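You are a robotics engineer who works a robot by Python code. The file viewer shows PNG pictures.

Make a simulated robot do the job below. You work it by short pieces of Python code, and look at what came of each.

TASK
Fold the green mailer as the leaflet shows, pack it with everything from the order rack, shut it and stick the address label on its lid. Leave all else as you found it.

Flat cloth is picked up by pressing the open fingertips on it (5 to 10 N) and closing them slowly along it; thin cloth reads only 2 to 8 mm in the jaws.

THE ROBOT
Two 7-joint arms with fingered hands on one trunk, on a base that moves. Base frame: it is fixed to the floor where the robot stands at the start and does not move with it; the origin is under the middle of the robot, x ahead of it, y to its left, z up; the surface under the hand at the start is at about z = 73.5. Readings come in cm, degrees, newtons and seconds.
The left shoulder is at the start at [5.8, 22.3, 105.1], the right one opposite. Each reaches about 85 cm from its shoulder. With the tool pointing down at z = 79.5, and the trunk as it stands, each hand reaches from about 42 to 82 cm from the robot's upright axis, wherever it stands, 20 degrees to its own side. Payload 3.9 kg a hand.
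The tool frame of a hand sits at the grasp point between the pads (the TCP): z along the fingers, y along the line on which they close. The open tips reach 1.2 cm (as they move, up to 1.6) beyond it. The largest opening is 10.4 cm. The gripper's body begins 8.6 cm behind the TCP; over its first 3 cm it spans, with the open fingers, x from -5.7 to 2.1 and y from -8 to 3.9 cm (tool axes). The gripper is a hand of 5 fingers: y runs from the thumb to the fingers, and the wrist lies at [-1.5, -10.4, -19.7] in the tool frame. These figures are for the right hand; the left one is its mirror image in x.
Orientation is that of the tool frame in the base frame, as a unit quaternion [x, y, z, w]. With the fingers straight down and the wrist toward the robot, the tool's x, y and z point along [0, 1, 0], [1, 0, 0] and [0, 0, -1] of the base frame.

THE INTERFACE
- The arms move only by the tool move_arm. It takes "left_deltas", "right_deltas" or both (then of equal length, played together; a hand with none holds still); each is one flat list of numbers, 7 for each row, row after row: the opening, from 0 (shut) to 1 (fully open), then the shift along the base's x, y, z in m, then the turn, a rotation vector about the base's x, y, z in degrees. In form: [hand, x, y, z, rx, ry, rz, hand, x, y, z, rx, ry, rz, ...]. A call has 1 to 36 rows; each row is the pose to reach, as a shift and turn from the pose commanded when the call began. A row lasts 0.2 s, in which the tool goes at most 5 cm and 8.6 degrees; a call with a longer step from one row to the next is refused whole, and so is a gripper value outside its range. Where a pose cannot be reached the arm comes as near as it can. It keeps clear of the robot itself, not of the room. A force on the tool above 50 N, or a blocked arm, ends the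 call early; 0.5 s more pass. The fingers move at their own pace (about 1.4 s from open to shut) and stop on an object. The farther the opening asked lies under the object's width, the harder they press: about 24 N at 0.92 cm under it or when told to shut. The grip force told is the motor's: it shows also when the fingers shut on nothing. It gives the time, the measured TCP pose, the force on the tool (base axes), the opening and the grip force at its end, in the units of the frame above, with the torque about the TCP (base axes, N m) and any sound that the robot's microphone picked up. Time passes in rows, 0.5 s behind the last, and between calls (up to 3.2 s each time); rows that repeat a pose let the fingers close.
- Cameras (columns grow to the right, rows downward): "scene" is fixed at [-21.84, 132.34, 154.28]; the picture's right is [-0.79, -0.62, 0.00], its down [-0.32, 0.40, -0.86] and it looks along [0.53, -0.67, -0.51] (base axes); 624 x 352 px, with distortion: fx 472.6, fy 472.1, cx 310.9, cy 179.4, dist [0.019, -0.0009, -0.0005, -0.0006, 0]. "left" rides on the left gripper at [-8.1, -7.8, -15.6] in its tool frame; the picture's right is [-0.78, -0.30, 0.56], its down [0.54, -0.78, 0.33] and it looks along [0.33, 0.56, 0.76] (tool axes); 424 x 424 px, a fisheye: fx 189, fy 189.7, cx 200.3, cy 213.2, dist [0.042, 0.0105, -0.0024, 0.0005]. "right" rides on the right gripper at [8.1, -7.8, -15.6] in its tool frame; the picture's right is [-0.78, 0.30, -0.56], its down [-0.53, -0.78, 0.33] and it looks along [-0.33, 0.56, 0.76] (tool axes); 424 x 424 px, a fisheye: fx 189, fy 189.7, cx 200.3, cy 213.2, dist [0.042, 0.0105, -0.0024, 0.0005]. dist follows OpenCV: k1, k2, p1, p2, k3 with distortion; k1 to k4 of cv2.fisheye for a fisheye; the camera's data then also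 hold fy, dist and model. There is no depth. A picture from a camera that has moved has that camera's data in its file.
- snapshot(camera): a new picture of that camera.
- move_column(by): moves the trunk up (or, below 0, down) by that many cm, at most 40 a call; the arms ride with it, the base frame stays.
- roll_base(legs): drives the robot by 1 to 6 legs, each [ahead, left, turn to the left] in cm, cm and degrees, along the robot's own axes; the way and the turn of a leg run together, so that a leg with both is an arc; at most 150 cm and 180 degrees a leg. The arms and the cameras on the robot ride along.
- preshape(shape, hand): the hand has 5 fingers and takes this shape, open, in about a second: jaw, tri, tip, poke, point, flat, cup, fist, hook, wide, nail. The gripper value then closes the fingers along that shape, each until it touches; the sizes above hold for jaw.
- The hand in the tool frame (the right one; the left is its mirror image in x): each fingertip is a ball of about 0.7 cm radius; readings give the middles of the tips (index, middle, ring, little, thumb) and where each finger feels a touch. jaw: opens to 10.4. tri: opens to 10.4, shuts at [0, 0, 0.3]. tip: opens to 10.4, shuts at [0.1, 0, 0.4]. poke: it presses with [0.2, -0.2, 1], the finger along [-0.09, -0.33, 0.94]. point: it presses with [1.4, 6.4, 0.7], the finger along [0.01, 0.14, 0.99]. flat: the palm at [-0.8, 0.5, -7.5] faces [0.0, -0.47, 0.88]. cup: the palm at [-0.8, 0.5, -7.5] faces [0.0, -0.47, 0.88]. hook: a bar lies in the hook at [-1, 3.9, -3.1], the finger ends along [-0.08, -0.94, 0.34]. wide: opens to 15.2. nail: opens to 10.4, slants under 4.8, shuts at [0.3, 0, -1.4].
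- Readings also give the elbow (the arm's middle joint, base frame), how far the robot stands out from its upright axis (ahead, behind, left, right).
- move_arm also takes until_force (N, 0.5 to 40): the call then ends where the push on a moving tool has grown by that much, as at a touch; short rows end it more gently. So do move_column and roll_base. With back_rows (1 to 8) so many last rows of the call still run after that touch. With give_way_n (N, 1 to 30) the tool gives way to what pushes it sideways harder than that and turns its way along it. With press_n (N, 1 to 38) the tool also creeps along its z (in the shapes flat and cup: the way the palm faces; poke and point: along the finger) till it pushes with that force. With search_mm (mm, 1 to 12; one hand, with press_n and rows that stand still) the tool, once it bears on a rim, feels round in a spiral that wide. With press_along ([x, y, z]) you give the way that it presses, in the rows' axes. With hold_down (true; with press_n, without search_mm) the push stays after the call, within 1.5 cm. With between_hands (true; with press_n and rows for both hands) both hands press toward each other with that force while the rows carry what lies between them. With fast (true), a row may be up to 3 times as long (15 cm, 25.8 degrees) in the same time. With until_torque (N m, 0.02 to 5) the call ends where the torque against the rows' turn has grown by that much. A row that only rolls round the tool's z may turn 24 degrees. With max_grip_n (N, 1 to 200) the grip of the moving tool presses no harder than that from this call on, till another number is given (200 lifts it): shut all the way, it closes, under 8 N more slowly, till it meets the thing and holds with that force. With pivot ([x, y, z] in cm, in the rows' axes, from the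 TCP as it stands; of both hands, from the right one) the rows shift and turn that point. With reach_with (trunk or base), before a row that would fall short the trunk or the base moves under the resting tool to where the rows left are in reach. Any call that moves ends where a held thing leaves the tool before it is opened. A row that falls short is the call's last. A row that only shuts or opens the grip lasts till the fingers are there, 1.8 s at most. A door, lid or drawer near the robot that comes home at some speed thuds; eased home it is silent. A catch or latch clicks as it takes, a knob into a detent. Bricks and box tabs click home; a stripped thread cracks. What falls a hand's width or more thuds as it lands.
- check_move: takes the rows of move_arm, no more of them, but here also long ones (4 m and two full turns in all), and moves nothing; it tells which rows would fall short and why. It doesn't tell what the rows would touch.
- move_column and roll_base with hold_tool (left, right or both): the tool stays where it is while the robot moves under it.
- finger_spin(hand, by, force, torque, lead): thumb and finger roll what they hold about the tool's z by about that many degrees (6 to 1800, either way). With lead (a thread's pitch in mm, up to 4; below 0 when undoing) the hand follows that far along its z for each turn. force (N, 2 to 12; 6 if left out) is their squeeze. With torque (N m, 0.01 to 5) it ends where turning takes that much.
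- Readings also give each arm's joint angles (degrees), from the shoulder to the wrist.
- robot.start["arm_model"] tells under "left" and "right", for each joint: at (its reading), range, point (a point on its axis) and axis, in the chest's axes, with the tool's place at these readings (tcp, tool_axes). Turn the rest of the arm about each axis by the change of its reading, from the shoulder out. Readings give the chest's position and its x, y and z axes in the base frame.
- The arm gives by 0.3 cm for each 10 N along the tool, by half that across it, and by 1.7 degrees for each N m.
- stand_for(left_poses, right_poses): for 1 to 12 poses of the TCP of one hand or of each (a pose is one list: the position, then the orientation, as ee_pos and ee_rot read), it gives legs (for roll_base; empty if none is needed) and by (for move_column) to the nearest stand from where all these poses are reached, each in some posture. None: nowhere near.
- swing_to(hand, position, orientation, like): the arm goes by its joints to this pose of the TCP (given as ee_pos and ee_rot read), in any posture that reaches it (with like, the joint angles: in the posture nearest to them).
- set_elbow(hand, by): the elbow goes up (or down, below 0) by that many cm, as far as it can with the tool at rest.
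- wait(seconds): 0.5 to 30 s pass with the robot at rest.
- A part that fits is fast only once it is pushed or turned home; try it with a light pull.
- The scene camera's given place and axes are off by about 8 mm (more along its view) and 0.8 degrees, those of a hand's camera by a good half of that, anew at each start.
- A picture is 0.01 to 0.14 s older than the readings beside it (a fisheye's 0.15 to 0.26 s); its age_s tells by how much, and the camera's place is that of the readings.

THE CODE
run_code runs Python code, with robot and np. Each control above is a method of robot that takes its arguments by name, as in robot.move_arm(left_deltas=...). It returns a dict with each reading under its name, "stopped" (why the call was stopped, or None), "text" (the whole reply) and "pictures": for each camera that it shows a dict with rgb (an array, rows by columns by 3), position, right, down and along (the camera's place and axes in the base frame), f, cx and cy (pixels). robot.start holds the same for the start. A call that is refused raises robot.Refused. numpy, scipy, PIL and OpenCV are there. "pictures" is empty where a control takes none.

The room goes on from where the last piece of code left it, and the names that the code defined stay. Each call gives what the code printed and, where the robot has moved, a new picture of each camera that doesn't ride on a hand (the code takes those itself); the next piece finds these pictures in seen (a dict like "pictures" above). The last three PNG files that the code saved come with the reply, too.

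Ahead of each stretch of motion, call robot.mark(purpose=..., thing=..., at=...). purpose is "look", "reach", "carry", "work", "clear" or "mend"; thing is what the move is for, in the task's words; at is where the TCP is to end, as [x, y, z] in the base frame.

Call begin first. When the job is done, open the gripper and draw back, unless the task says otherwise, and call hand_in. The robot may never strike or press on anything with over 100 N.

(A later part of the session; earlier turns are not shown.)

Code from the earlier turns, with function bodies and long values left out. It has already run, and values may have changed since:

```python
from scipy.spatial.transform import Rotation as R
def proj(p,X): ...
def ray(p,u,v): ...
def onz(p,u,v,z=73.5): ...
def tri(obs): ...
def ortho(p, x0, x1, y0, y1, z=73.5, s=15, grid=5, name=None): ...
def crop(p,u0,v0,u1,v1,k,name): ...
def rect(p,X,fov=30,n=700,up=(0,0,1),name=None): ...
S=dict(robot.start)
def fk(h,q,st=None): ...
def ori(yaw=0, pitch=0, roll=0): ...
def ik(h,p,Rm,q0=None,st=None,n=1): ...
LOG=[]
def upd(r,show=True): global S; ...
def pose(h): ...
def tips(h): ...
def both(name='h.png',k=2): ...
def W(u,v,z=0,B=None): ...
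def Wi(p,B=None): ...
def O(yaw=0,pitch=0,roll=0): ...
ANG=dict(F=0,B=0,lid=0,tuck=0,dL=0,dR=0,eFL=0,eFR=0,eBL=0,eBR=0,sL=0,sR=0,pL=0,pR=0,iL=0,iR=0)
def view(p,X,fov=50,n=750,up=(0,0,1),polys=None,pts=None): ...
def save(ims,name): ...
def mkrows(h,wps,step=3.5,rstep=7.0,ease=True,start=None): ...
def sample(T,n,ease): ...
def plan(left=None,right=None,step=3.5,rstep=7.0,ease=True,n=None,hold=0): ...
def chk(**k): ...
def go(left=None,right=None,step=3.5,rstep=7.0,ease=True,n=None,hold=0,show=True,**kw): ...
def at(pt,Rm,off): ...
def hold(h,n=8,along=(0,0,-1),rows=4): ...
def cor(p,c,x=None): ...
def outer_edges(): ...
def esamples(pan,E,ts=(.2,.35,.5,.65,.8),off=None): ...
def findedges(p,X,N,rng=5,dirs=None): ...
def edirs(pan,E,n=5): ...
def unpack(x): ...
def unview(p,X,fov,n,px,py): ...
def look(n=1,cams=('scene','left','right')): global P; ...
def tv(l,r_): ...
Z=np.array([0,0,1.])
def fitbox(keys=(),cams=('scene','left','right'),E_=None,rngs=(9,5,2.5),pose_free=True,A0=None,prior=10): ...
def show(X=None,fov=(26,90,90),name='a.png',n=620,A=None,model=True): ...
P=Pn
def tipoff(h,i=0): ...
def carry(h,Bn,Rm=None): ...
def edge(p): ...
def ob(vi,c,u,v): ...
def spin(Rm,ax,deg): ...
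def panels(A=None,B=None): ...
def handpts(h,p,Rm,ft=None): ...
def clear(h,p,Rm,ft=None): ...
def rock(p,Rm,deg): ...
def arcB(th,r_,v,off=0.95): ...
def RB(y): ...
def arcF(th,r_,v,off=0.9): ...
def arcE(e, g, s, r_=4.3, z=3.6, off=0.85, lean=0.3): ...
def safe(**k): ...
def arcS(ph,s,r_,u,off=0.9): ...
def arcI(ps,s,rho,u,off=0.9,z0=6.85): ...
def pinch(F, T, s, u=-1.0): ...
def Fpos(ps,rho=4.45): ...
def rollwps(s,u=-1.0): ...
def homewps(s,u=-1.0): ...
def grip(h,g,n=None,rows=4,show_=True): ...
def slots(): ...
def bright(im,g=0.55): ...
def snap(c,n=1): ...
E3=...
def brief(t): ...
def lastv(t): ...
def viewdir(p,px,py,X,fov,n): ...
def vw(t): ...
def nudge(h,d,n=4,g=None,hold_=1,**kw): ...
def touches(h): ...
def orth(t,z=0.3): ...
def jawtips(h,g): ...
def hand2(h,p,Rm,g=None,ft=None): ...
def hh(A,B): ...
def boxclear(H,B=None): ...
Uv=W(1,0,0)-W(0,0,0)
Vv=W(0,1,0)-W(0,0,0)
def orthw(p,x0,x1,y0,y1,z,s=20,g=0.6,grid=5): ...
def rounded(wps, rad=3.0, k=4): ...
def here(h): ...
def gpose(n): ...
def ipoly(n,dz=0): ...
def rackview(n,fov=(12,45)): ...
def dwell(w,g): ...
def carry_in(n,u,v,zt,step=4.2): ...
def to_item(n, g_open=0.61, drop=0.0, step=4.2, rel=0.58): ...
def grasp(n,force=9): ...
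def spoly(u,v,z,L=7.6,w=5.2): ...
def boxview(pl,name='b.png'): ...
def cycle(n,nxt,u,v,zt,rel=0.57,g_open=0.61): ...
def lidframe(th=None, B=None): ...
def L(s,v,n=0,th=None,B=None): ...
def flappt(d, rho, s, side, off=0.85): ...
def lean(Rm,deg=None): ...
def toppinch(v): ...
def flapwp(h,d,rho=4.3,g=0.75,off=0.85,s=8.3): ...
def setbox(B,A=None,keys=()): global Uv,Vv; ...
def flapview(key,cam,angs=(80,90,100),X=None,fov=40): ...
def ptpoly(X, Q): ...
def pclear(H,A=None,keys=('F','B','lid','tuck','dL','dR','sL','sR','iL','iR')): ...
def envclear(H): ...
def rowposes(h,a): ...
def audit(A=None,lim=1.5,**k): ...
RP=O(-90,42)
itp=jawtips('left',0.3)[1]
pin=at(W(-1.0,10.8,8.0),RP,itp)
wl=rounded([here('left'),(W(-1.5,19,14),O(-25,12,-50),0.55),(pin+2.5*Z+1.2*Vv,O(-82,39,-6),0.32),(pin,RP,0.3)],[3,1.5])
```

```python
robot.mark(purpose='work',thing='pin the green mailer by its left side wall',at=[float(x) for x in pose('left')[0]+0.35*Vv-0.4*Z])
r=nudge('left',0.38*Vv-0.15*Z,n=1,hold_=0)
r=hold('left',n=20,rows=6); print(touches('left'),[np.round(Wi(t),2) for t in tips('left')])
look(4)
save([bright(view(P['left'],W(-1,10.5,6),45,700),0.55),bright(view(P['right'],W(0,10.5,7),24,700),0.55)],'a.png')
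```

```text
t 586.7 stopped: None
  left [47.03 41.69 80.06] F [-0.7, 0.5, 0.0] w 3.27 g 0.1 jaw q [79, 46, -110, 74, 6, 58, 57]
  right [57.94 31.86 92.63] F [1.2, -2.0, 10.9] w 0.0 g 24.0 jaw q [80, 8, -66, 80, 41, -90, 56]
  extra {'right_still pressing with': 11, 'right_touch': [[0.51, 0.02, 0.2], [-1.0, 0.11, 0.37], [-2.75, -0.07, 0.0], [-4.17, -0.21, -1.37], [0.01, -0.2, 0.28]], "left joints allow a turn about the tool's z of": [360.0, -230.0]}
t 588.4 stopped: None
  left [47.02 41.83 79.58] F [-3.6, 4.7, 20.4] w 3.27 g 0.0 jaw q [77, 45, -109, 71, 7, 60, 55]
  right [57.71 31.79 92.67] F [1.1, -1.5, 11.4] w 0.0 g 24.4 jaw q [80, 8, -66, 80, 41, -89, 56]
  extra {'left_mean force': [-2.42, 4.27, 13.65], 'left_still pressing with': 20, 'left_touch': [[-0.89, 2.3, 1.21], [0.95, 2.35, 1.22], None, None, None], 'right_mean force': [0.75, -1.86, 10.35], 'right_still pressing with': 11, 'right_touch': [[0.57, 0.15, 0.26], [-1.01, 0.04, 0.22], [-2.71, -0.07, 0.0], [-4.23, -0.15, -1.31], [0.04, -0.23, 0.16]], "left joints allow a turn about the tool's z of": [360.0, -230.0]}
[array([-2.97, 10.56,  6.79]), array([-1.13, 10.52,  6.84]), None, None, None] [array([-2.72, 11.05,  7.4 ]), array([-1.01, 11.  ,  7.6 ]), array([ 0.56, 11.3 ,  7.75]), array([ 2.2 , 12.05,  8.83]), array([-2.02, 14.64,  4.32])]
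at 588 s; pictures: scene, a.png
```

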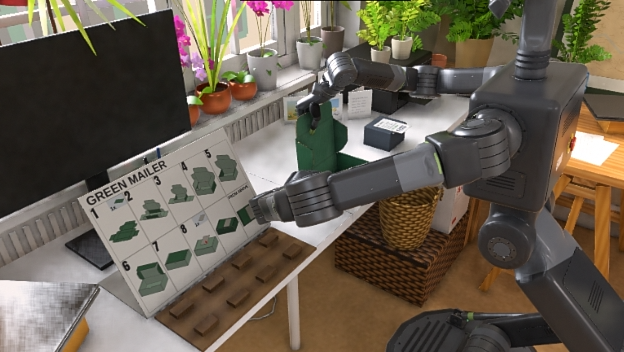

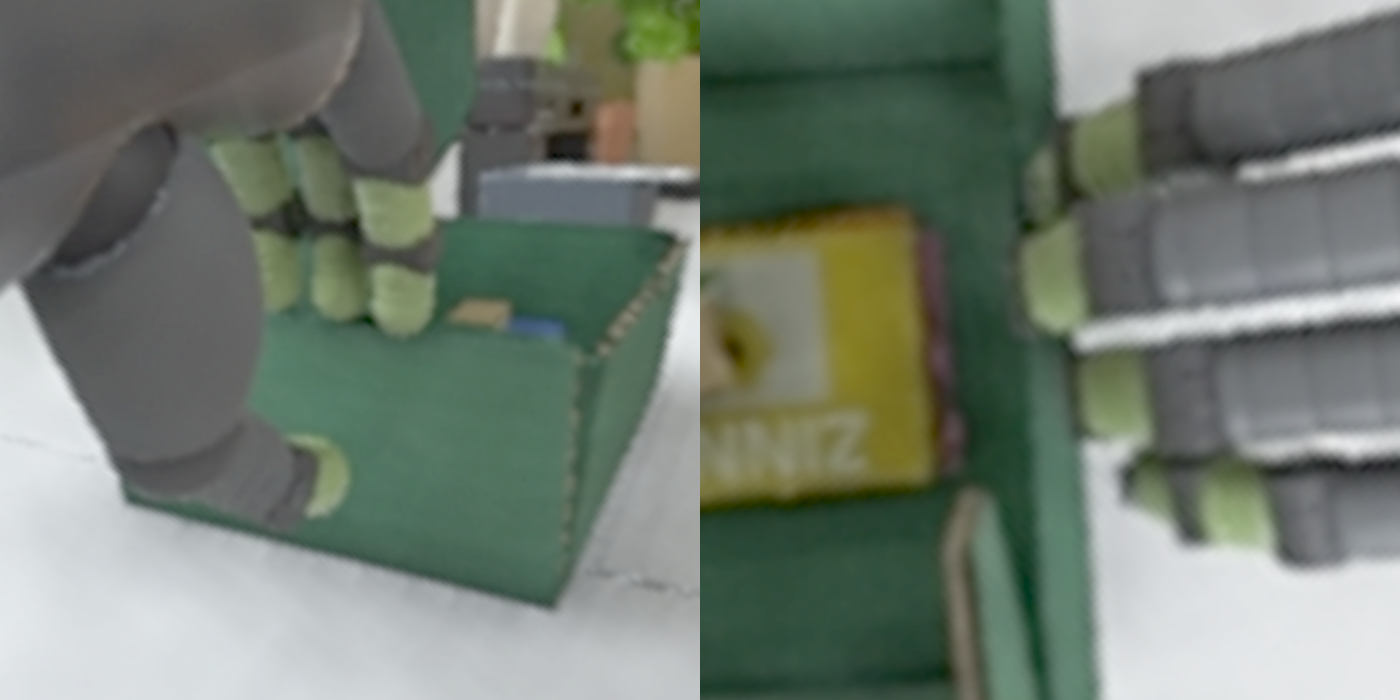

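```python
look(3); A,B=fitbox(['B','lid'],E_=E3,rngs=(4,2)); print(A['B'],A['lid'],B)
setbox(B,A,('B','lid'))
p0,Rm=pose('right'); print(np.round(Wi(p0),2),np.round(Wi(L(12.3,2.5)),2))
YW=3.0; VR=2.5
def tuckpt(t,rho,off=0,th=None,B=None):
    a=np.radians(t); return L(12.9+rho*np.cos(a)+off*np.sin(a),VR,-rho*np.sin(a)+off*np.cos(a),th,B)
def tuckwp(t,rho=4.2,g=0.0):
    pit=np.interp(t,[0,30,60,108,120],[-3,30,54,84,88]); Rm=R.from_rotvec(-Vv*np.radians(pit)).as_matrix()@O(YW,0)
    return (at(tuckpt(t,rho),Rm,(0,-0.05,0.28)),Rm,g)
wr=[tuckwp(0)]+[tuckwp(t) for t in (10,20,30,45,60,75,90,100,110)]
audit(right=wr,step=1.0,rstep=5,A=dict(tuck=0),lim=0.9)
q=None
for w in wr: q,e=ik('right',w[0],w[1],q0=q); print(np.round(Wi(w[0]),1),np.round(q),round(e,2))
```

```text
fit [49.62 28.99  2.53 86.25 -0.44] [('scene', 28), ('left', 12), ('right', 21)] rms 0.73
86.24604821767231 -0.4429337398620521 {'x': np.float64(49.61608852040921), 'y': np.float64(28.99090098548472), 'a': np.float64(2.530384887750981), 'z': 0.25}
[ 8.21  2.44 19.17] [ 8.02  2.5  18.95]
rows 24 every row is in reach right fingertips at the last pose, as now bent (base frame): [[53.6, 32.3, 91.6], [53.7, 30.7, 91.7], [53.5, 29.0, 91.7], [52.3, 27.4, 91.
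  0 {'r:lid': (-0.2, 'td1'), 'r:tuck': (-0.2, 'td1')}
  1 {'r:lid': (0.2, 'td1'), 'r:tuck': (-0.2, 'td1')}
  2 {'r:tuck': (-0.1, 'td1')}
  3 {'r:tuck': (-0.1, 'td1')}
  4 {'r:tuck': (-0.1, 'id1')}
  5 {'r:tuck': (-0.3, 'id1')}
  6 {'r:tuck': (-0.6, 'id1')}
  7 {'r:tuck': (-0.8, 'md1')}
  8 {'r:tuck': (-0.9, 'id0.66')}
  9 {'r:tuck': (-0.6, 'md0.66')}
  10 {'r:tuck': (-0.2, 'md0.66')}
  11 {'r:tuck': (0.3, 'md0.66')}
  12 {'r:tuck': (0.7, 'md0.66')}
[ 8.4  2.5 24. ] [ 85.   7. -64.  77.  44. -93.  55.] 0.0
[ 7.7  2.5 24. ] [ 82.  11. -67.  89.  35. -91.  62.] 0.0
[ 6.9  2.5 23.9] [ 79.  13. -71.  99.  23. -90.  68.] 0.0
[ 6.1  2.5 23.6] [ 77.  15. -76. 106.   9. -90.  74.] 0.0
[ 5.2  2.5 23. ] [ 74.  17. -83. 110.  -7. -90.  80.] 0.0
[ 4.4  2.5 22.1] [ 71.  17. -90. 110. -25. -90.  86.] 0.0
[ 3.9  2.5 21.1] [ 69.  17. -96. 108. -38. -91.  92.] 0.0
[ 3.6  2.5 20. ] [  67.   16. -101.  102.  -50.  -93.   98.] 0.0
[ 3.6  2.5 19.2] [  65.   14. -104.   96.  -58.  -95.  102.] 0.0
[ 3.8  2.5 18.5] [  64.   13. -107.   91.  -63.  -97.  106.] 0.0
at 588 s; pictures: scene
```

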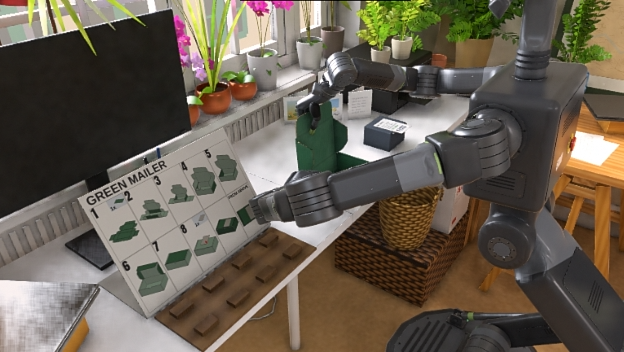

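```python
w0=tuckwp(0)
robot.mark(purpose='reach',thing='tuck flap of the lid',at=[float(x) for x in w0[0]])
r=grip('right',0.2,rows=1,show_=False)
r=safe(right=[(w0[0]+0.1*Uv,w0[1],0.17)],step=2.5,show=False)
r=safe(right=[(w0[0]+0.1*Uv,w0[1],0.0)],n=1,hold=2,max_grip_n=24); print(touches('right'))
look(2); save([bright(view(P['right'],L(13,2),70,700,polys=panels()),0.55),bright(view(P['scene'],L(12,0),14,700,polys=panels()),0.6)],'a.png')
```

```text
t 592.7 stopped: None
  left [46.95 41.78 79.6 ] F [-3.9, 1.2, 20.6] w 3.27 g 0.0 jaw q [77, 46, -109, 72, 7, 60, 55]
  right [57.94 31.79 97.54] F [-0.3, -0.8, 0.2] w 0.05 g 23.9 jaw q [84, 7, -63, 78, 44, -94, 55]
  extra {'left_mean force': [-3.67, 2.06, 20.54], 'left_still pressing with': 20, 'left_touch': [None, [1.21, 2.24, 1.21], None, None, None], 'right_mean force': [-0.31, 0.33, -0.22], 'right_touch': [[0.6, -0.02, 0.45], [-1.13, -0.11, 0.24], [-2.87, -0.1, 0.05], None, [0.01, -0.34, 0.35]], "right joints allow a turn about the tool's z of": [70.0, -100.0]}
[array([ 8.37,  3.03, 23.6 ]), array([ 8.37,  1.3 , 23.8 ]), array([ 8.48, -0.44, 23.97]), None, array([ 8.08,  2.42, 23.71])]
at 593 s; pictures: scene, a.png
```

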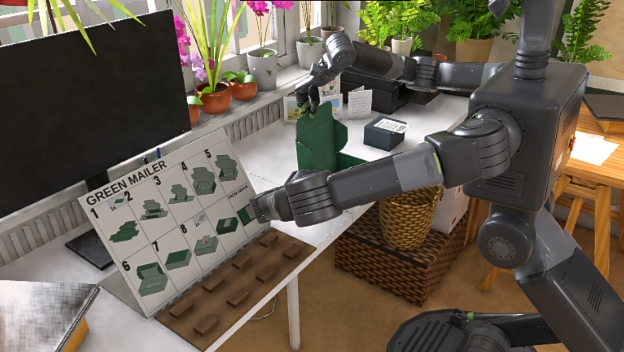

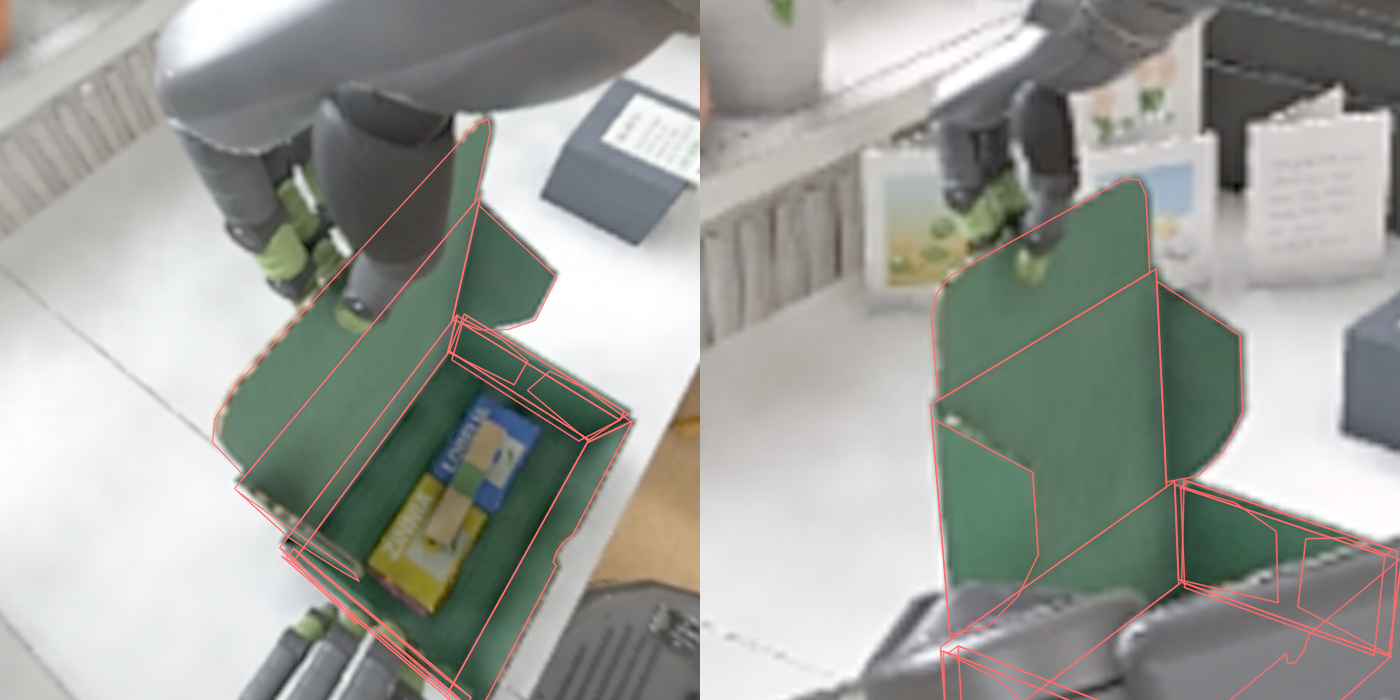

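```python
robot.mark(purpose='work',thing='fold the tuck flap of the lid',at=[float(x) for x in tuckwp(110)[0]])
r=safe(right=[tuckwp(t) for t in (10,20,30,42,55)],step=0.8,rstep=5,until_force=28); print(touches('right'))
look(2); save([bright(view(P['right'],L(13,2),70,700,polys=panels(dict(tuck=55))),0.55),bright(view(P['scene'],L(12,0),14,700,polys=panels(dict(tuck=55))),0.6)],'a.png')
```

```text
t 595.6 stopped: None
  left [47.2  41.63 79.72] F [-0.1, 1.0, 20.8] w 3.27 g 0.1 jaw q [77, 45, -109, 72, 7, 60, 55]
  right [53.93 31.63 96.38] F [-2.3, -4.3, 9.2] w 0.0 g 24.0 jaw q [73, 17, -88, 112, -19, -91, 84]
  extra {'left_still pressing with': 20, 'left_touch': [None, [0.9, 2.06, 1.23], None, None, None], 'right_touch': [[0.85, 0.0, 0.4], [-1.12, -0.01, 0.23], [-2.55, -0.05, 0.1], [-4.1, -0.02, -1.22], [0.08, -0.27, 0.31]], "right joints allow a turn about the tool's z of": [80.0, -110.0]}
[array([ 4.71,  3.29, 22.59]), array([ 4.64,  1.33, 22.77]), array([ 4.56, -0.1 , 22.88]), array([ 3.61, -1.65, 23.81]), array([ 4.49,  2.51, 22.47])]
at 596 s; pictures: scene, a.png
```

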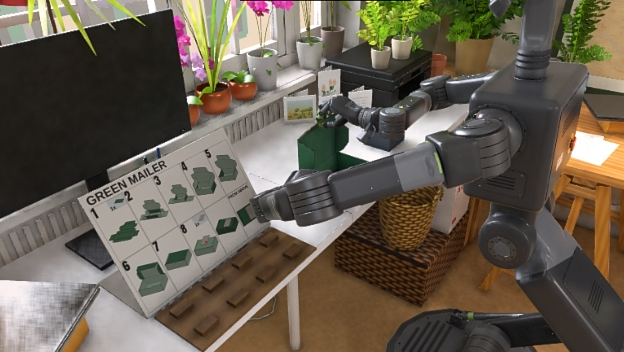

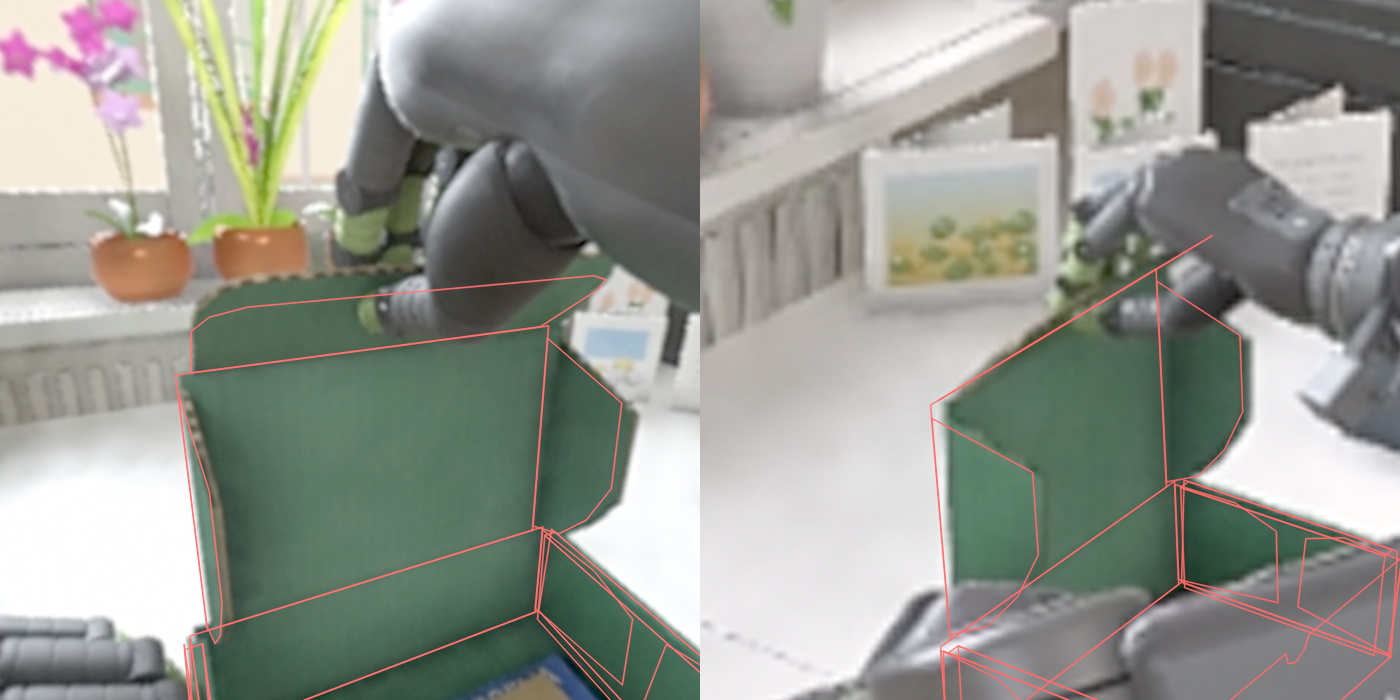

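```python
r=safe(right=[(w[0]-0.15*Vv,w[1],w[2]) for w in [tuckwp(t) for t in (68,80,92,102,112)]],step=0.8,rstep=5,hold=3,until_force=15); print(touches('right'))
look(3); A,B=fitbox(['B','lid','tuck'],E_=E3,A0=dict(ANG,tuck=105),rngs=(6,4,2)); print(A['B'],A['lid'],A['tuck'],B)
save([bright(view(P['right'],L(10,0),70,700,polys=panels(A,B)),0.55),bright(view(P['scene'],L(10,0),14,700,polys=panels(A,B)),0.6)],'a.png')
```

```text
t 598.4 stopped: None
  left [47.1  41.68 79.87] F [-1.2, 0.4, 18.8] w 3.28 g 0.2 jaw q [77, 45, -109, 72, 7, 60, 55]
  right [53.31 31.64 91.94] F [-0.5, -2.5, 10.2] w 0.0 g 23.5 jaw q [64, 13, -106, 90, -65, -97, 107]
  extra {'left_mean force': [-1.69, 0.56, 19.78], 'left_still pressing with': 20, 'left_touch': [None, [1.1, 2.05, 1.03], None, None, None], 'right_mean force': [-0.43, -2.76, 10.42], 'right_touch': [[0.55, 0.1, 0.6], [-1.04, 0.28, 0.81], [-2.85, -0.16, 0.16], None, [0.01, -0.45, -0.01]], "right joints allow a turn about the tool's z of": [110.0, -160.0]}
[array([ 4.41,  3.04, 18.47]), array([ 4.64,  1.46, 18.71]), array([ 3.97, -0.37, 18.4 ]), None, array([ 3.76,  2.47, 17.99])]
fit [49.39 29.29  2.9  89.1  -1.85 98.19] [('scene', 4), ('left', 8), ('right', 12)] rms 0.8
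89.10046880484573 -1.852460608139598 98.19086376131743 {'x': np.float64(49.38934305637638), 'y': np.float64(29.29040500486942), 'a': np.float64(2.895661872653047), 'z': 0.25}
at 598 s; pictures: scene, a.png
```

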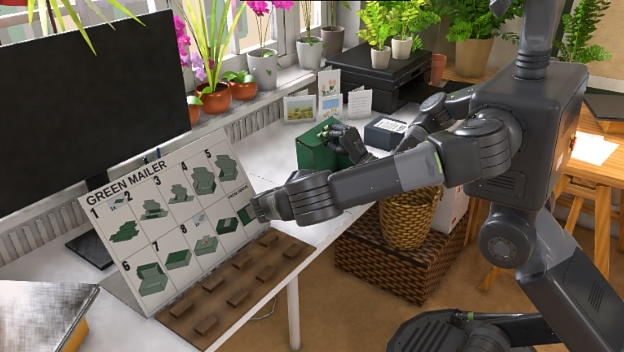

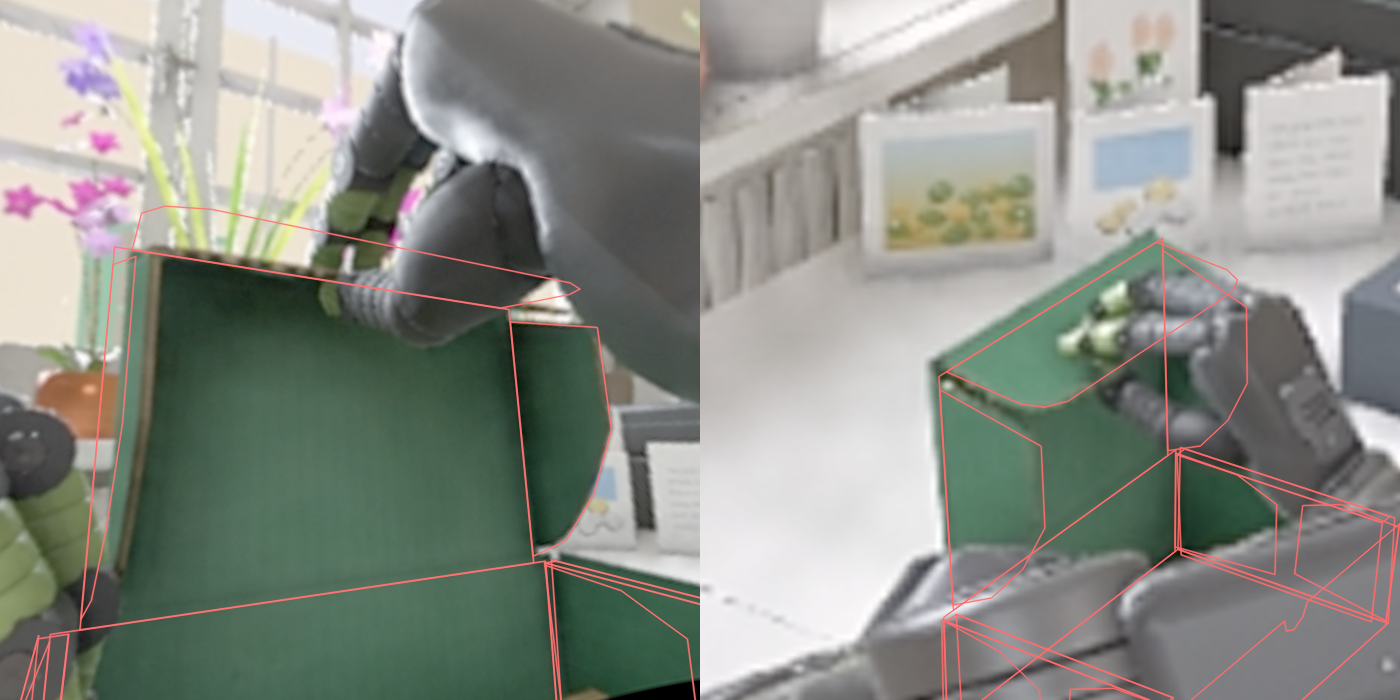

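```python
ANG.update(B=87,lid=0,tuck=72); YW=0.0
def RPit(pit): return R.from_rotvec(-Vv*np.radians(pit)).as_matrix()@O(YW,0)
def g_of(D): return float(np.interp((D-0.1)/2,[0.7,1.15,2.0,3.3,5.9],[0,0.1,0.26,0.5,1]))
def fwp(th,pit,g,s=11.0,n=0.9):
    Rm=RPit(pit); ft=jawtips('right',g); c=(ft[0]+ft[1])/2; c[0]=0
    return (at(L(s,VR,n,th),Rm,c),Rm,g)
def ftwp(th,t,rho=3.3,off=0.85,s=11.0):
    F=Wi(L(s,VR,0.9,th)); T=Wi(tuckpt(t,rho,off,th)); d=F-T
    return fwp(th,float(np.degrees(np.arctan2(d[2],d[0]))),g_of(np.linalg.norm(d)),s)
p0,Rm=pose('right')
robot.mark(purpose='reach',thing="mailer's lid, from behind, to shut it",at=[float(x) for x in fwp(93,2,0.88,n=1.4)[0]])
r=grip('right',0.6,rows=1,show_=False); print(r['stopped'],r['right_ee_pos'],r['right_wrist_force'])
look(2); A,B=fitbox(['B','lid','tuck'],E_=E3,A0=dict(ANG,tuck=72),rngs=(6,4,2),pose_free=False); print(A['B'],A['lid'],A['tuck'])
wr=rounded([here('right'),(W(0.8,VR,20),RPit(76),0.8),(W(3.0,VR,22.8),RPit(45),0.9),(W(4.4,VR,22.3),RPit(15),0.9),fwp(93,2,0.88,n=1.5)],[1.5,2,2])
audit(right=wr,step=2,lim=1.0,A=dict(tuck=72))
save([bright(view(P['right'],L(10,0),70,700,polys=panels()),0.55),bright(view(P['scene'],L(10,0),14,700,polys=panels()),0.6)],'a.png')
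```

```text
None [53.44, 31.76, 92.2] [0.4, 1.0, -0.3]
fit [49.62 29.    2.53 89.23 -4.24 72.29] [('left', 5), ('right', 18)] rms 1.1
89.23348420302075 -4.236632389039033 72.29117535673906
rows 14 every row is in reach right fingertips at the last pose, as now bent (base frame): [[57.2, 32.3, 90.1], [57.4, 30.6, 90.1], [57.5, 28.9, 90.5], [57.7, 27.5, 91.
  12 {'r:lid': (0.7, 'id1'), 'r:tuck': (0.8, 'md0.66')}
  13 {'r:lid': (0.4, 'ld1'), 'r:tuck': (0.4, 'ld1')}
at 601 s; pictures: scene, a.png
```

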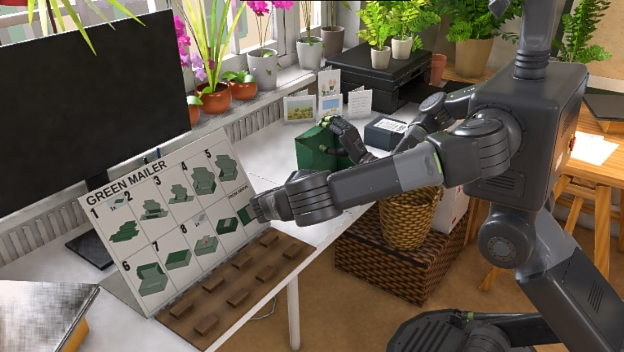

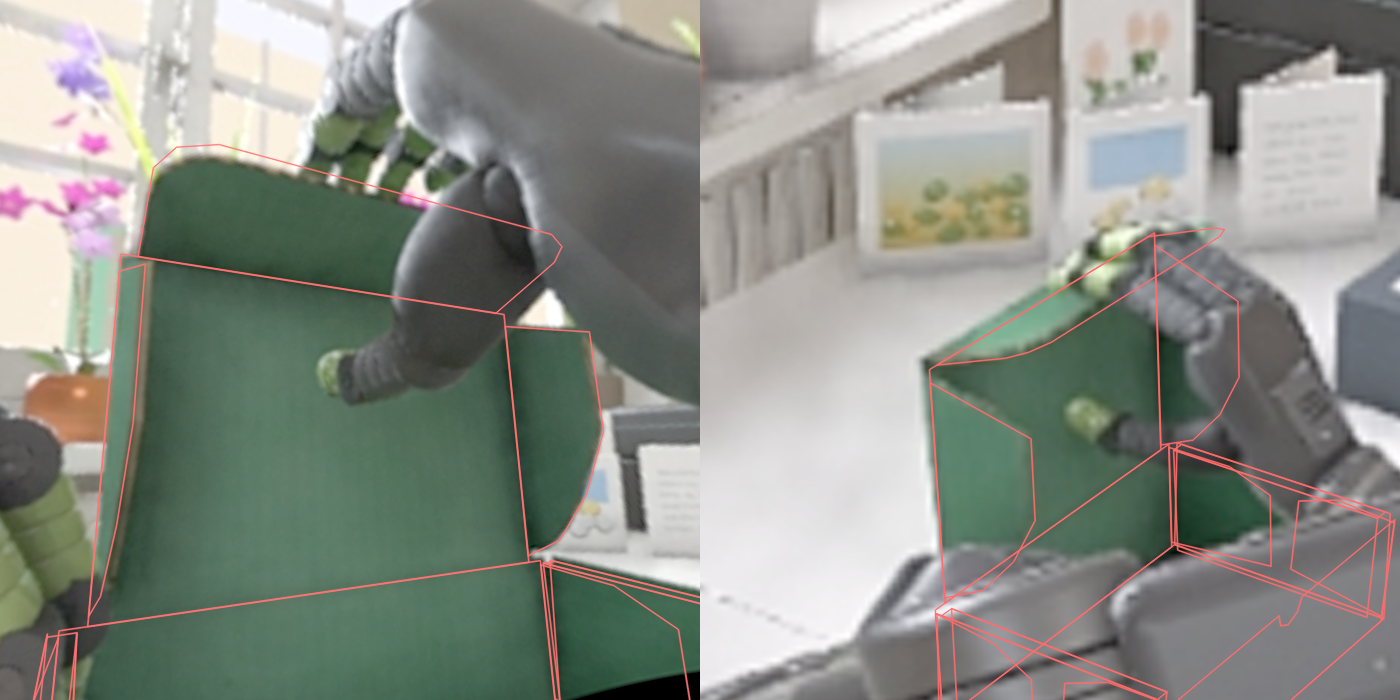

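```python
wr=rounded([here('right'),(W(1.0,VR,20),RPit(76),0.8),(W(3.3,VR,23),RPit(45),0.9),(W(4.9,VR,22.5),RPit(15),0.9),fwp(95.5,2,0.88,n=1.5)],[1.5,2,2])
r=safe(right=wr,step=2,show=True)
ANG['B']=88
wr=[fwp(th,2,0.88) for th in (90,82,74,66)]
robot.mark(purpose='work',thing="shut the mailer's lid",at=[float(x) for x in fwp(0,18,0.65)[0]])
r=safe(right=wr,step=1.2,until_force=8); print(touches('right'))
look(3)
def lidA(th,t=73,B=88): return dict(ANG,B=B,lid=180-B-th,tuck=t)
A,B=fitbox(['B','lid'],E_=E3,A0=lidA(66),rngs=(5,3,2),pose_free=False); print(A['B'],A['lid'],180-A['B']-A['lid'])
save([bright(view(P['right'],W(2,0,8),70,620,polys=panels(A)),0.55),bright(view(P['left'],W(3,8,9),60,620),0.55),bright(view(P['scene'],W(2,0,9),14,620,polys=panels(A)),0.6)],'a.png')
```

```text
t 604.5 stopped: None
  left [47.03 41.57 79.68] F [-3.4, 1.7, 21.4] w 3.31 g 0.0 jaw q [77, 46, -109, 72, 7, 60, 55]
  right [53.71 31.58 90.28] F [0.6, 0.2, 0.2] w 9.0 g 0.0 jaw q [72, 9, -64, 92, 31, -96, 63]
  extra {'left_still pressing with': 20, 'left_touch': [None, [1.13, 2.09, 1.11], None, None, None], 'right_touch': [None, None, None, [-4.36, 4.0, -2.56], None], "right joints allow a turn about the tool's z of": [100.0, -140.0]}
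t 607.6 stopped: None
  left [47.01 41.7  79.76] F [-0.9, 0.1, 21.9] w 3.27 g 0.1 jaw q [77, 46, -109, 72, 7, 60, 55]
  right [47.81 31.33 90.92] F [1.4, -0.5, 1.0] w 9.1 g 0.1 jaw q [75, 13, -71, 106, 34, -102, 76]
  extra {'left_still pressing with': 20, 'left_touch': [None, [0.88, 2.06, 1.14], None, None, None], 'right_touch': [[0.52, 4.87, 0.46], [-1.08, 4.85, 0.64], None, None, None], "right joints allow a turn about the tool's z of": [110.0, -220.0]}
[array([ 3.18,  2.91, 17.14]), array([ 3.16,  1.31, 16.96]), None, None, None]
fit [49.62 28.99  2.53 94.6  11.79] [('scene', 5), ('left', 7), ('right', 2)] rms 0.93
94.59660207675184 11.786310883635204 73.61708703961295
at 608 s; pictures: scene, a.png
```

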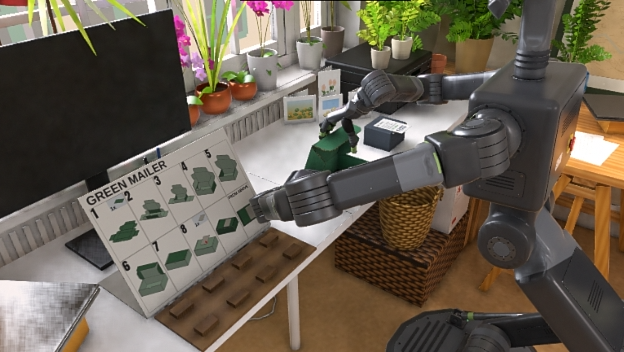

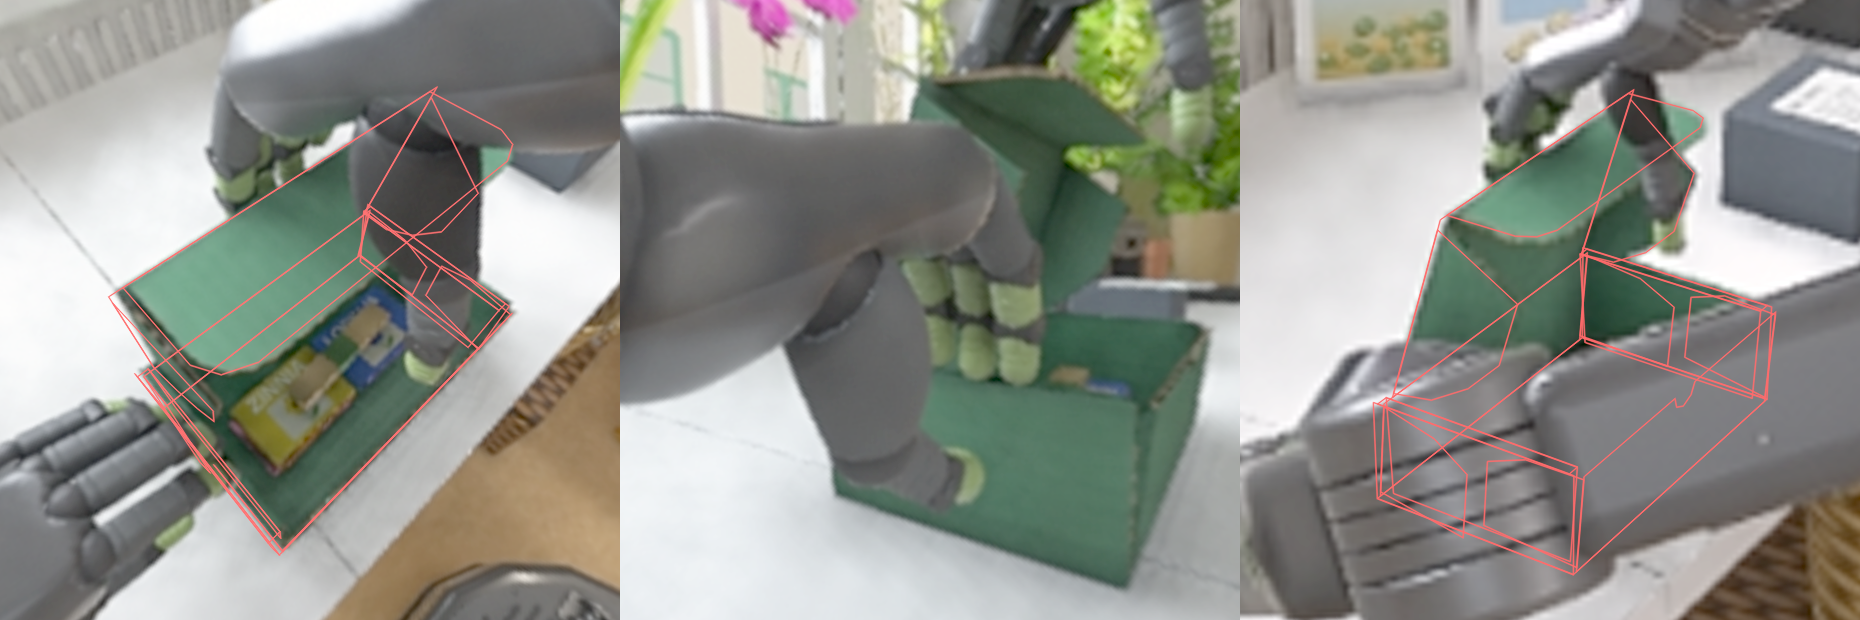

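```python
ANG['B']=91
wr=[fwp(62,3,0.88),fwp(55,3,0.88),fwp(48,3,0.86),fwp(42,4,0.8)]
w=ftwp(42,73,off=1.6); print('thumb-ready pose: pitch',np.degrees(np.arcsin(w[1][2,1])).round(1),'g',round(w[2],2))
r=safe(right=wr,step=1.0,until_force=6); print(touches('right'))
look(3)
A=lidA(43,73,91)
save([bright(view(P['right'],W(0,0,7),70,620,polys=panels(A)),0.55),bright(view(P['left'],W(0,6,8),55,620),0.55),bright(view(P['scene'],W(2,0,9),14,620,polys=panels(A)),0.6)],'a.png')
```

```text
thumb-ready pose: pitch -2.8 g 0.41
t 610.2 stopped: None
  left [46.97 41.71 79.76] F [-1.9, 1.4, 19.7] w 3.26 g 0.1 jaw q [77, 45, -109, 72, 7, 60, 55]
  right [43.6  31.33 88.1 ] F [1.1, -0.3, 1.0] w 9.2 g 4.7 jaw q [71, 14, -76, 115, 29, -105, 82]
  extra {'left_still pressing with': 20, 'left_touch': [None, [1.03, 2.09, 1.24], None, None, None], 'right_touch': [[0.51, 4.49, 0.8], [-1.06, 4.73, 0.86], None, None, None], "right joints allow a turn about the tool's z of": [90.0, -240.0]}
[array([-1.37,  3.1 , 14.13]), array([-1.13,  1.53, 14.08]), None, None, None]
at 612 s; pictures: scene, a.png
```

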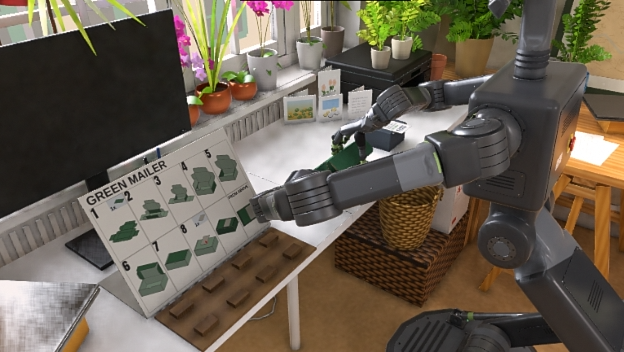

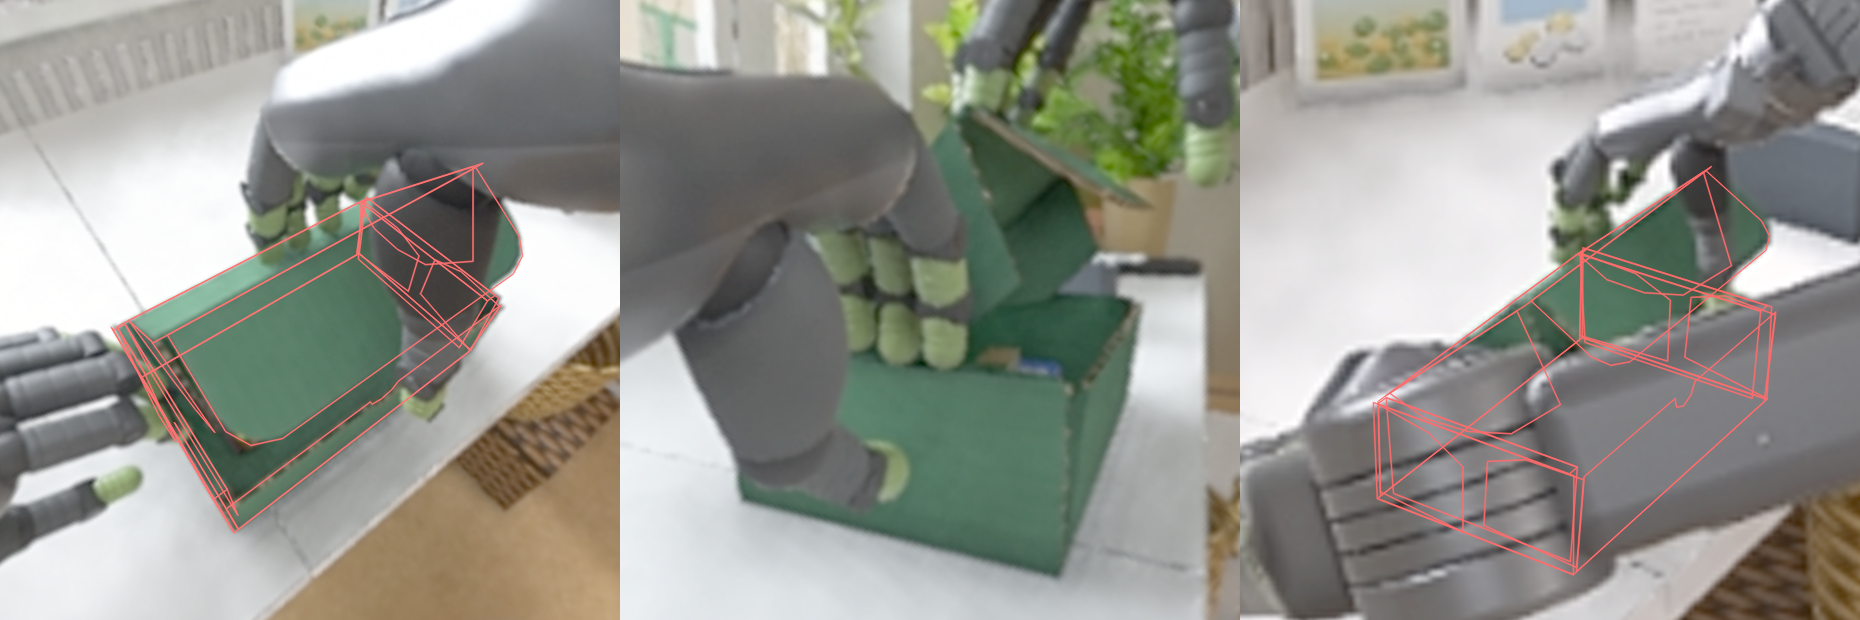

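```python
print(S['right_fingertips'],S['right_width'],S['right_grasp_force']); print(jawtips('right',0.8))
print([np.round(Wi(t),2) for t in tips('right')])
A,B=fitbox(['B','lid','tuck'],E_=E3,A0=lidA(43,73,91),rngs=(5,3,2),pose_free=False); print(A['B'],A['lid'],180-A['B']-A['lid'],A['tuck'])
for th,t,off in ((40,73,1.5),(38,80,0.85),(35,92,0.85),(31,102,0.85),(27,108,0.85),(21,106,0.85)):
    ANG['B']=88; w=ftwp(th,t,off=off); print(th,t,'pitch',np.degrees(np.arcsin(w[1][2,1])).round(1),'g',round(w[2],2),np.round(Wi(w[0]),1),'thumb',np.round(Wi(tuckpt(t,3.3,off,th)),1),'tip',np.round(Wi(tuckpt(t,5.9,0,th)),1))
```

```text
[[0.63, 4.98, 0.41], [-1.04, 5.14, 0.38], [-2.77, 4.71, 0.07], [-4.25, 4.75, -1.35], [-0.01, -4.6, 0.49]] 9.2 4.7
[[ 0.6   4.86  0.35]
 [-1.1   4.86  0.4 ]
 [-2.75  4.96  0.  ]
 [-4.3   4.84 -1.64]
 [ 0.   -4.96  0.27]]
[array([-0.91,  3.22, 14.55]), array([-0.76,  1.55, 14.59]), array([-1.21, -0.18, 14.87]), array([-1.28, -1.66, 16.29]), array([-10.46,   2.61,  13.78])]
fit [49.62 28.99  2.53 93.07 44.28 71.06] [('left', 8), ('right', 2)] rms 0.46
93.07419284076138 44.27907283632121 42.6467343229174 71.06350237829898
40 73 pitch 0.1 g 0.4 [-3.7  2.5 14.8] thumb [-6.5  2.5 14.4] tip [-7.9  2.5 11.8]
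38 80 pitch 12.4 g 0.36 [-3.8  2.5 14. ] thumb [-6.3  2.5 13.1] tip [-7.6  2.5 10.7]
35 92 pitch 23.1 g 0.34 [-4.   2.5 13.1] thumb [-6.2  2.5 11.8] tip [-6.9  2.5  9.1]
31 102 pitch 33.6 g 0.32 [-4.2  2.5 12.2] thumb [-6.   2.5 10.5] tip [-6.1  2.5  7.8]
27 108 pitch 41.6 g 0.31 [-4.4  2.5 11.3] thumb [-5.9  2.5  9.4] tip [-5.5  2.5  6.7]
21 106 pitch 46.2 g 0.31 [-4.9  2.5 10.1] thumb [-6.3  2.5  8.1] tip [-5.6  2.5  5.4]
at 612 s; pictures: none, as the robot has not moved
```

```python
look(2)
show(W(-3,0,9),fov=(22,100,100),A=lidA(42.6,71,91))
show(W(-3,0,9),fov=(22,100,100),name='b.png',model=False)
print(LOG[-1])
for a in [(42.6,71,2.0),(40,73,1.5),(38,80,0.85),(35,92,.85),(31,102,.85),(27,108,.85),(21,106,.85)]:
    p,Rm,g=ftwp(a[0],a[1],off=a[2]); print(a,p.round(2),np.degrees(np.arcsin(-(Rm[:,2]@Z*-1*-1))).round(1),round(g,2),'tip',Wi(tuckpt(a[1],5.9,0,a[0])).round(2))
print(here('right')[0])
```

```text
time_s: 610.2
left_ee_pos: [46.97, 41.71, 79.76]
left_ee_rot: [0.928, 0.02, 0.014, 0.373]
left_wrist_force: [-1.9, 1.4, 19.7]
left_still pressing with: 20
left_ft_torque: [-0.44, -0.23, -0.02]
left_width: 3.26
left_grasp_force: 0.1
left_shape: jaw
left_fingertips: [[-0.61, 2.27, 0.4], [1.06, 2.28, 0.45], [2.65, 2.41, 0.03], [4.3, 2.61, -1.25], [0.05, -2.36, 0.17]]
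left_touch: [-, [1.03, 2.09, 1.24], -, -, -]
left_joint angles: [76.9, 45.4, -109.1, 71.6, 6.9, 59.7, 55.1]
left_elbow: [24.6, 72.6, 103.83]
right_ee_pos: [43.6, 31.33, 88.1]
right_ee_rot: [0.692, 0.721, 0.026, 0.025]
right_wrist_force: [1.1, -0.3, 1.0]
right_ft_torque: [-0.05, -0.1, 0.0]
right_width: 9.2
right_grasp_force: 4.7
right_shape: jaw
right_fingertips: [[0.63, 4.98, 0.41], [-1.04, 5.14, 0.38], [-2.77, 4.71, 0.07], [-4.25, 4.75, -1.35], [-0.01, -4.6, 0.49]]
right_touch: [[0.51, 4.49, 0.8], [-1.06, 4.73, 0.86], -, -, -]
right_joint angles: [70.8, 14.3, -75.8, 114.7, 28.6, -104.9, 82.2]
right_elbow: [33.41, 0.03, 99.35]
right joints allow a turn about the tool's z of: [90.0, -240.0]
trunk travel left (down, up): [-23.8, 15.3]
robot x, y, heading: [-0.92, 27.5, 1.7]
stands out: [54.5, 40.0, 51.6, 34.8]
chest position: [-1.21, 27.49, 112.28]
chest axes: [[0.9959, 0.0315, -0.0849], [-0.0317, 0.9995, -0.0009], [0.0848, 0.0036, 0.9964]]
(42.6, 71, 2.0) [46.12 31.34 89.08] 82.1 0.43 tip [-7.76  2.5  12.62]
(40, 73, 1.5) [45.83 31.33 88.33] 89.9 0.4 tip [-7.91  2.5  11.77]
(38, 80, 0.85) [45.75 31.32 87.5 ] 77.6 0.36 tip [-7.62  2.5  10.69]
(35, 92, 0.85) [45.55 31.31 86.63] 66.9 0.34 tip [-6.86  2.5   9.15]
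(31, 102, 0.85) [45.32 31.3  85.65] 56.4 0.32 tip [-6.05  2.5   7.76]
(27, 108, 0.85) [45.1  31.29 84.77] 48.4 0.31 tip [-5.49  2.5   6.73]
(21, 106, 0.85) [44.64 31.27 83.59] 43.8 0.31 tip [-5.63  2.5   5.44]
[43.6  31.33 88.1 ]
at 615 s; pictures: a.png, b.png
```

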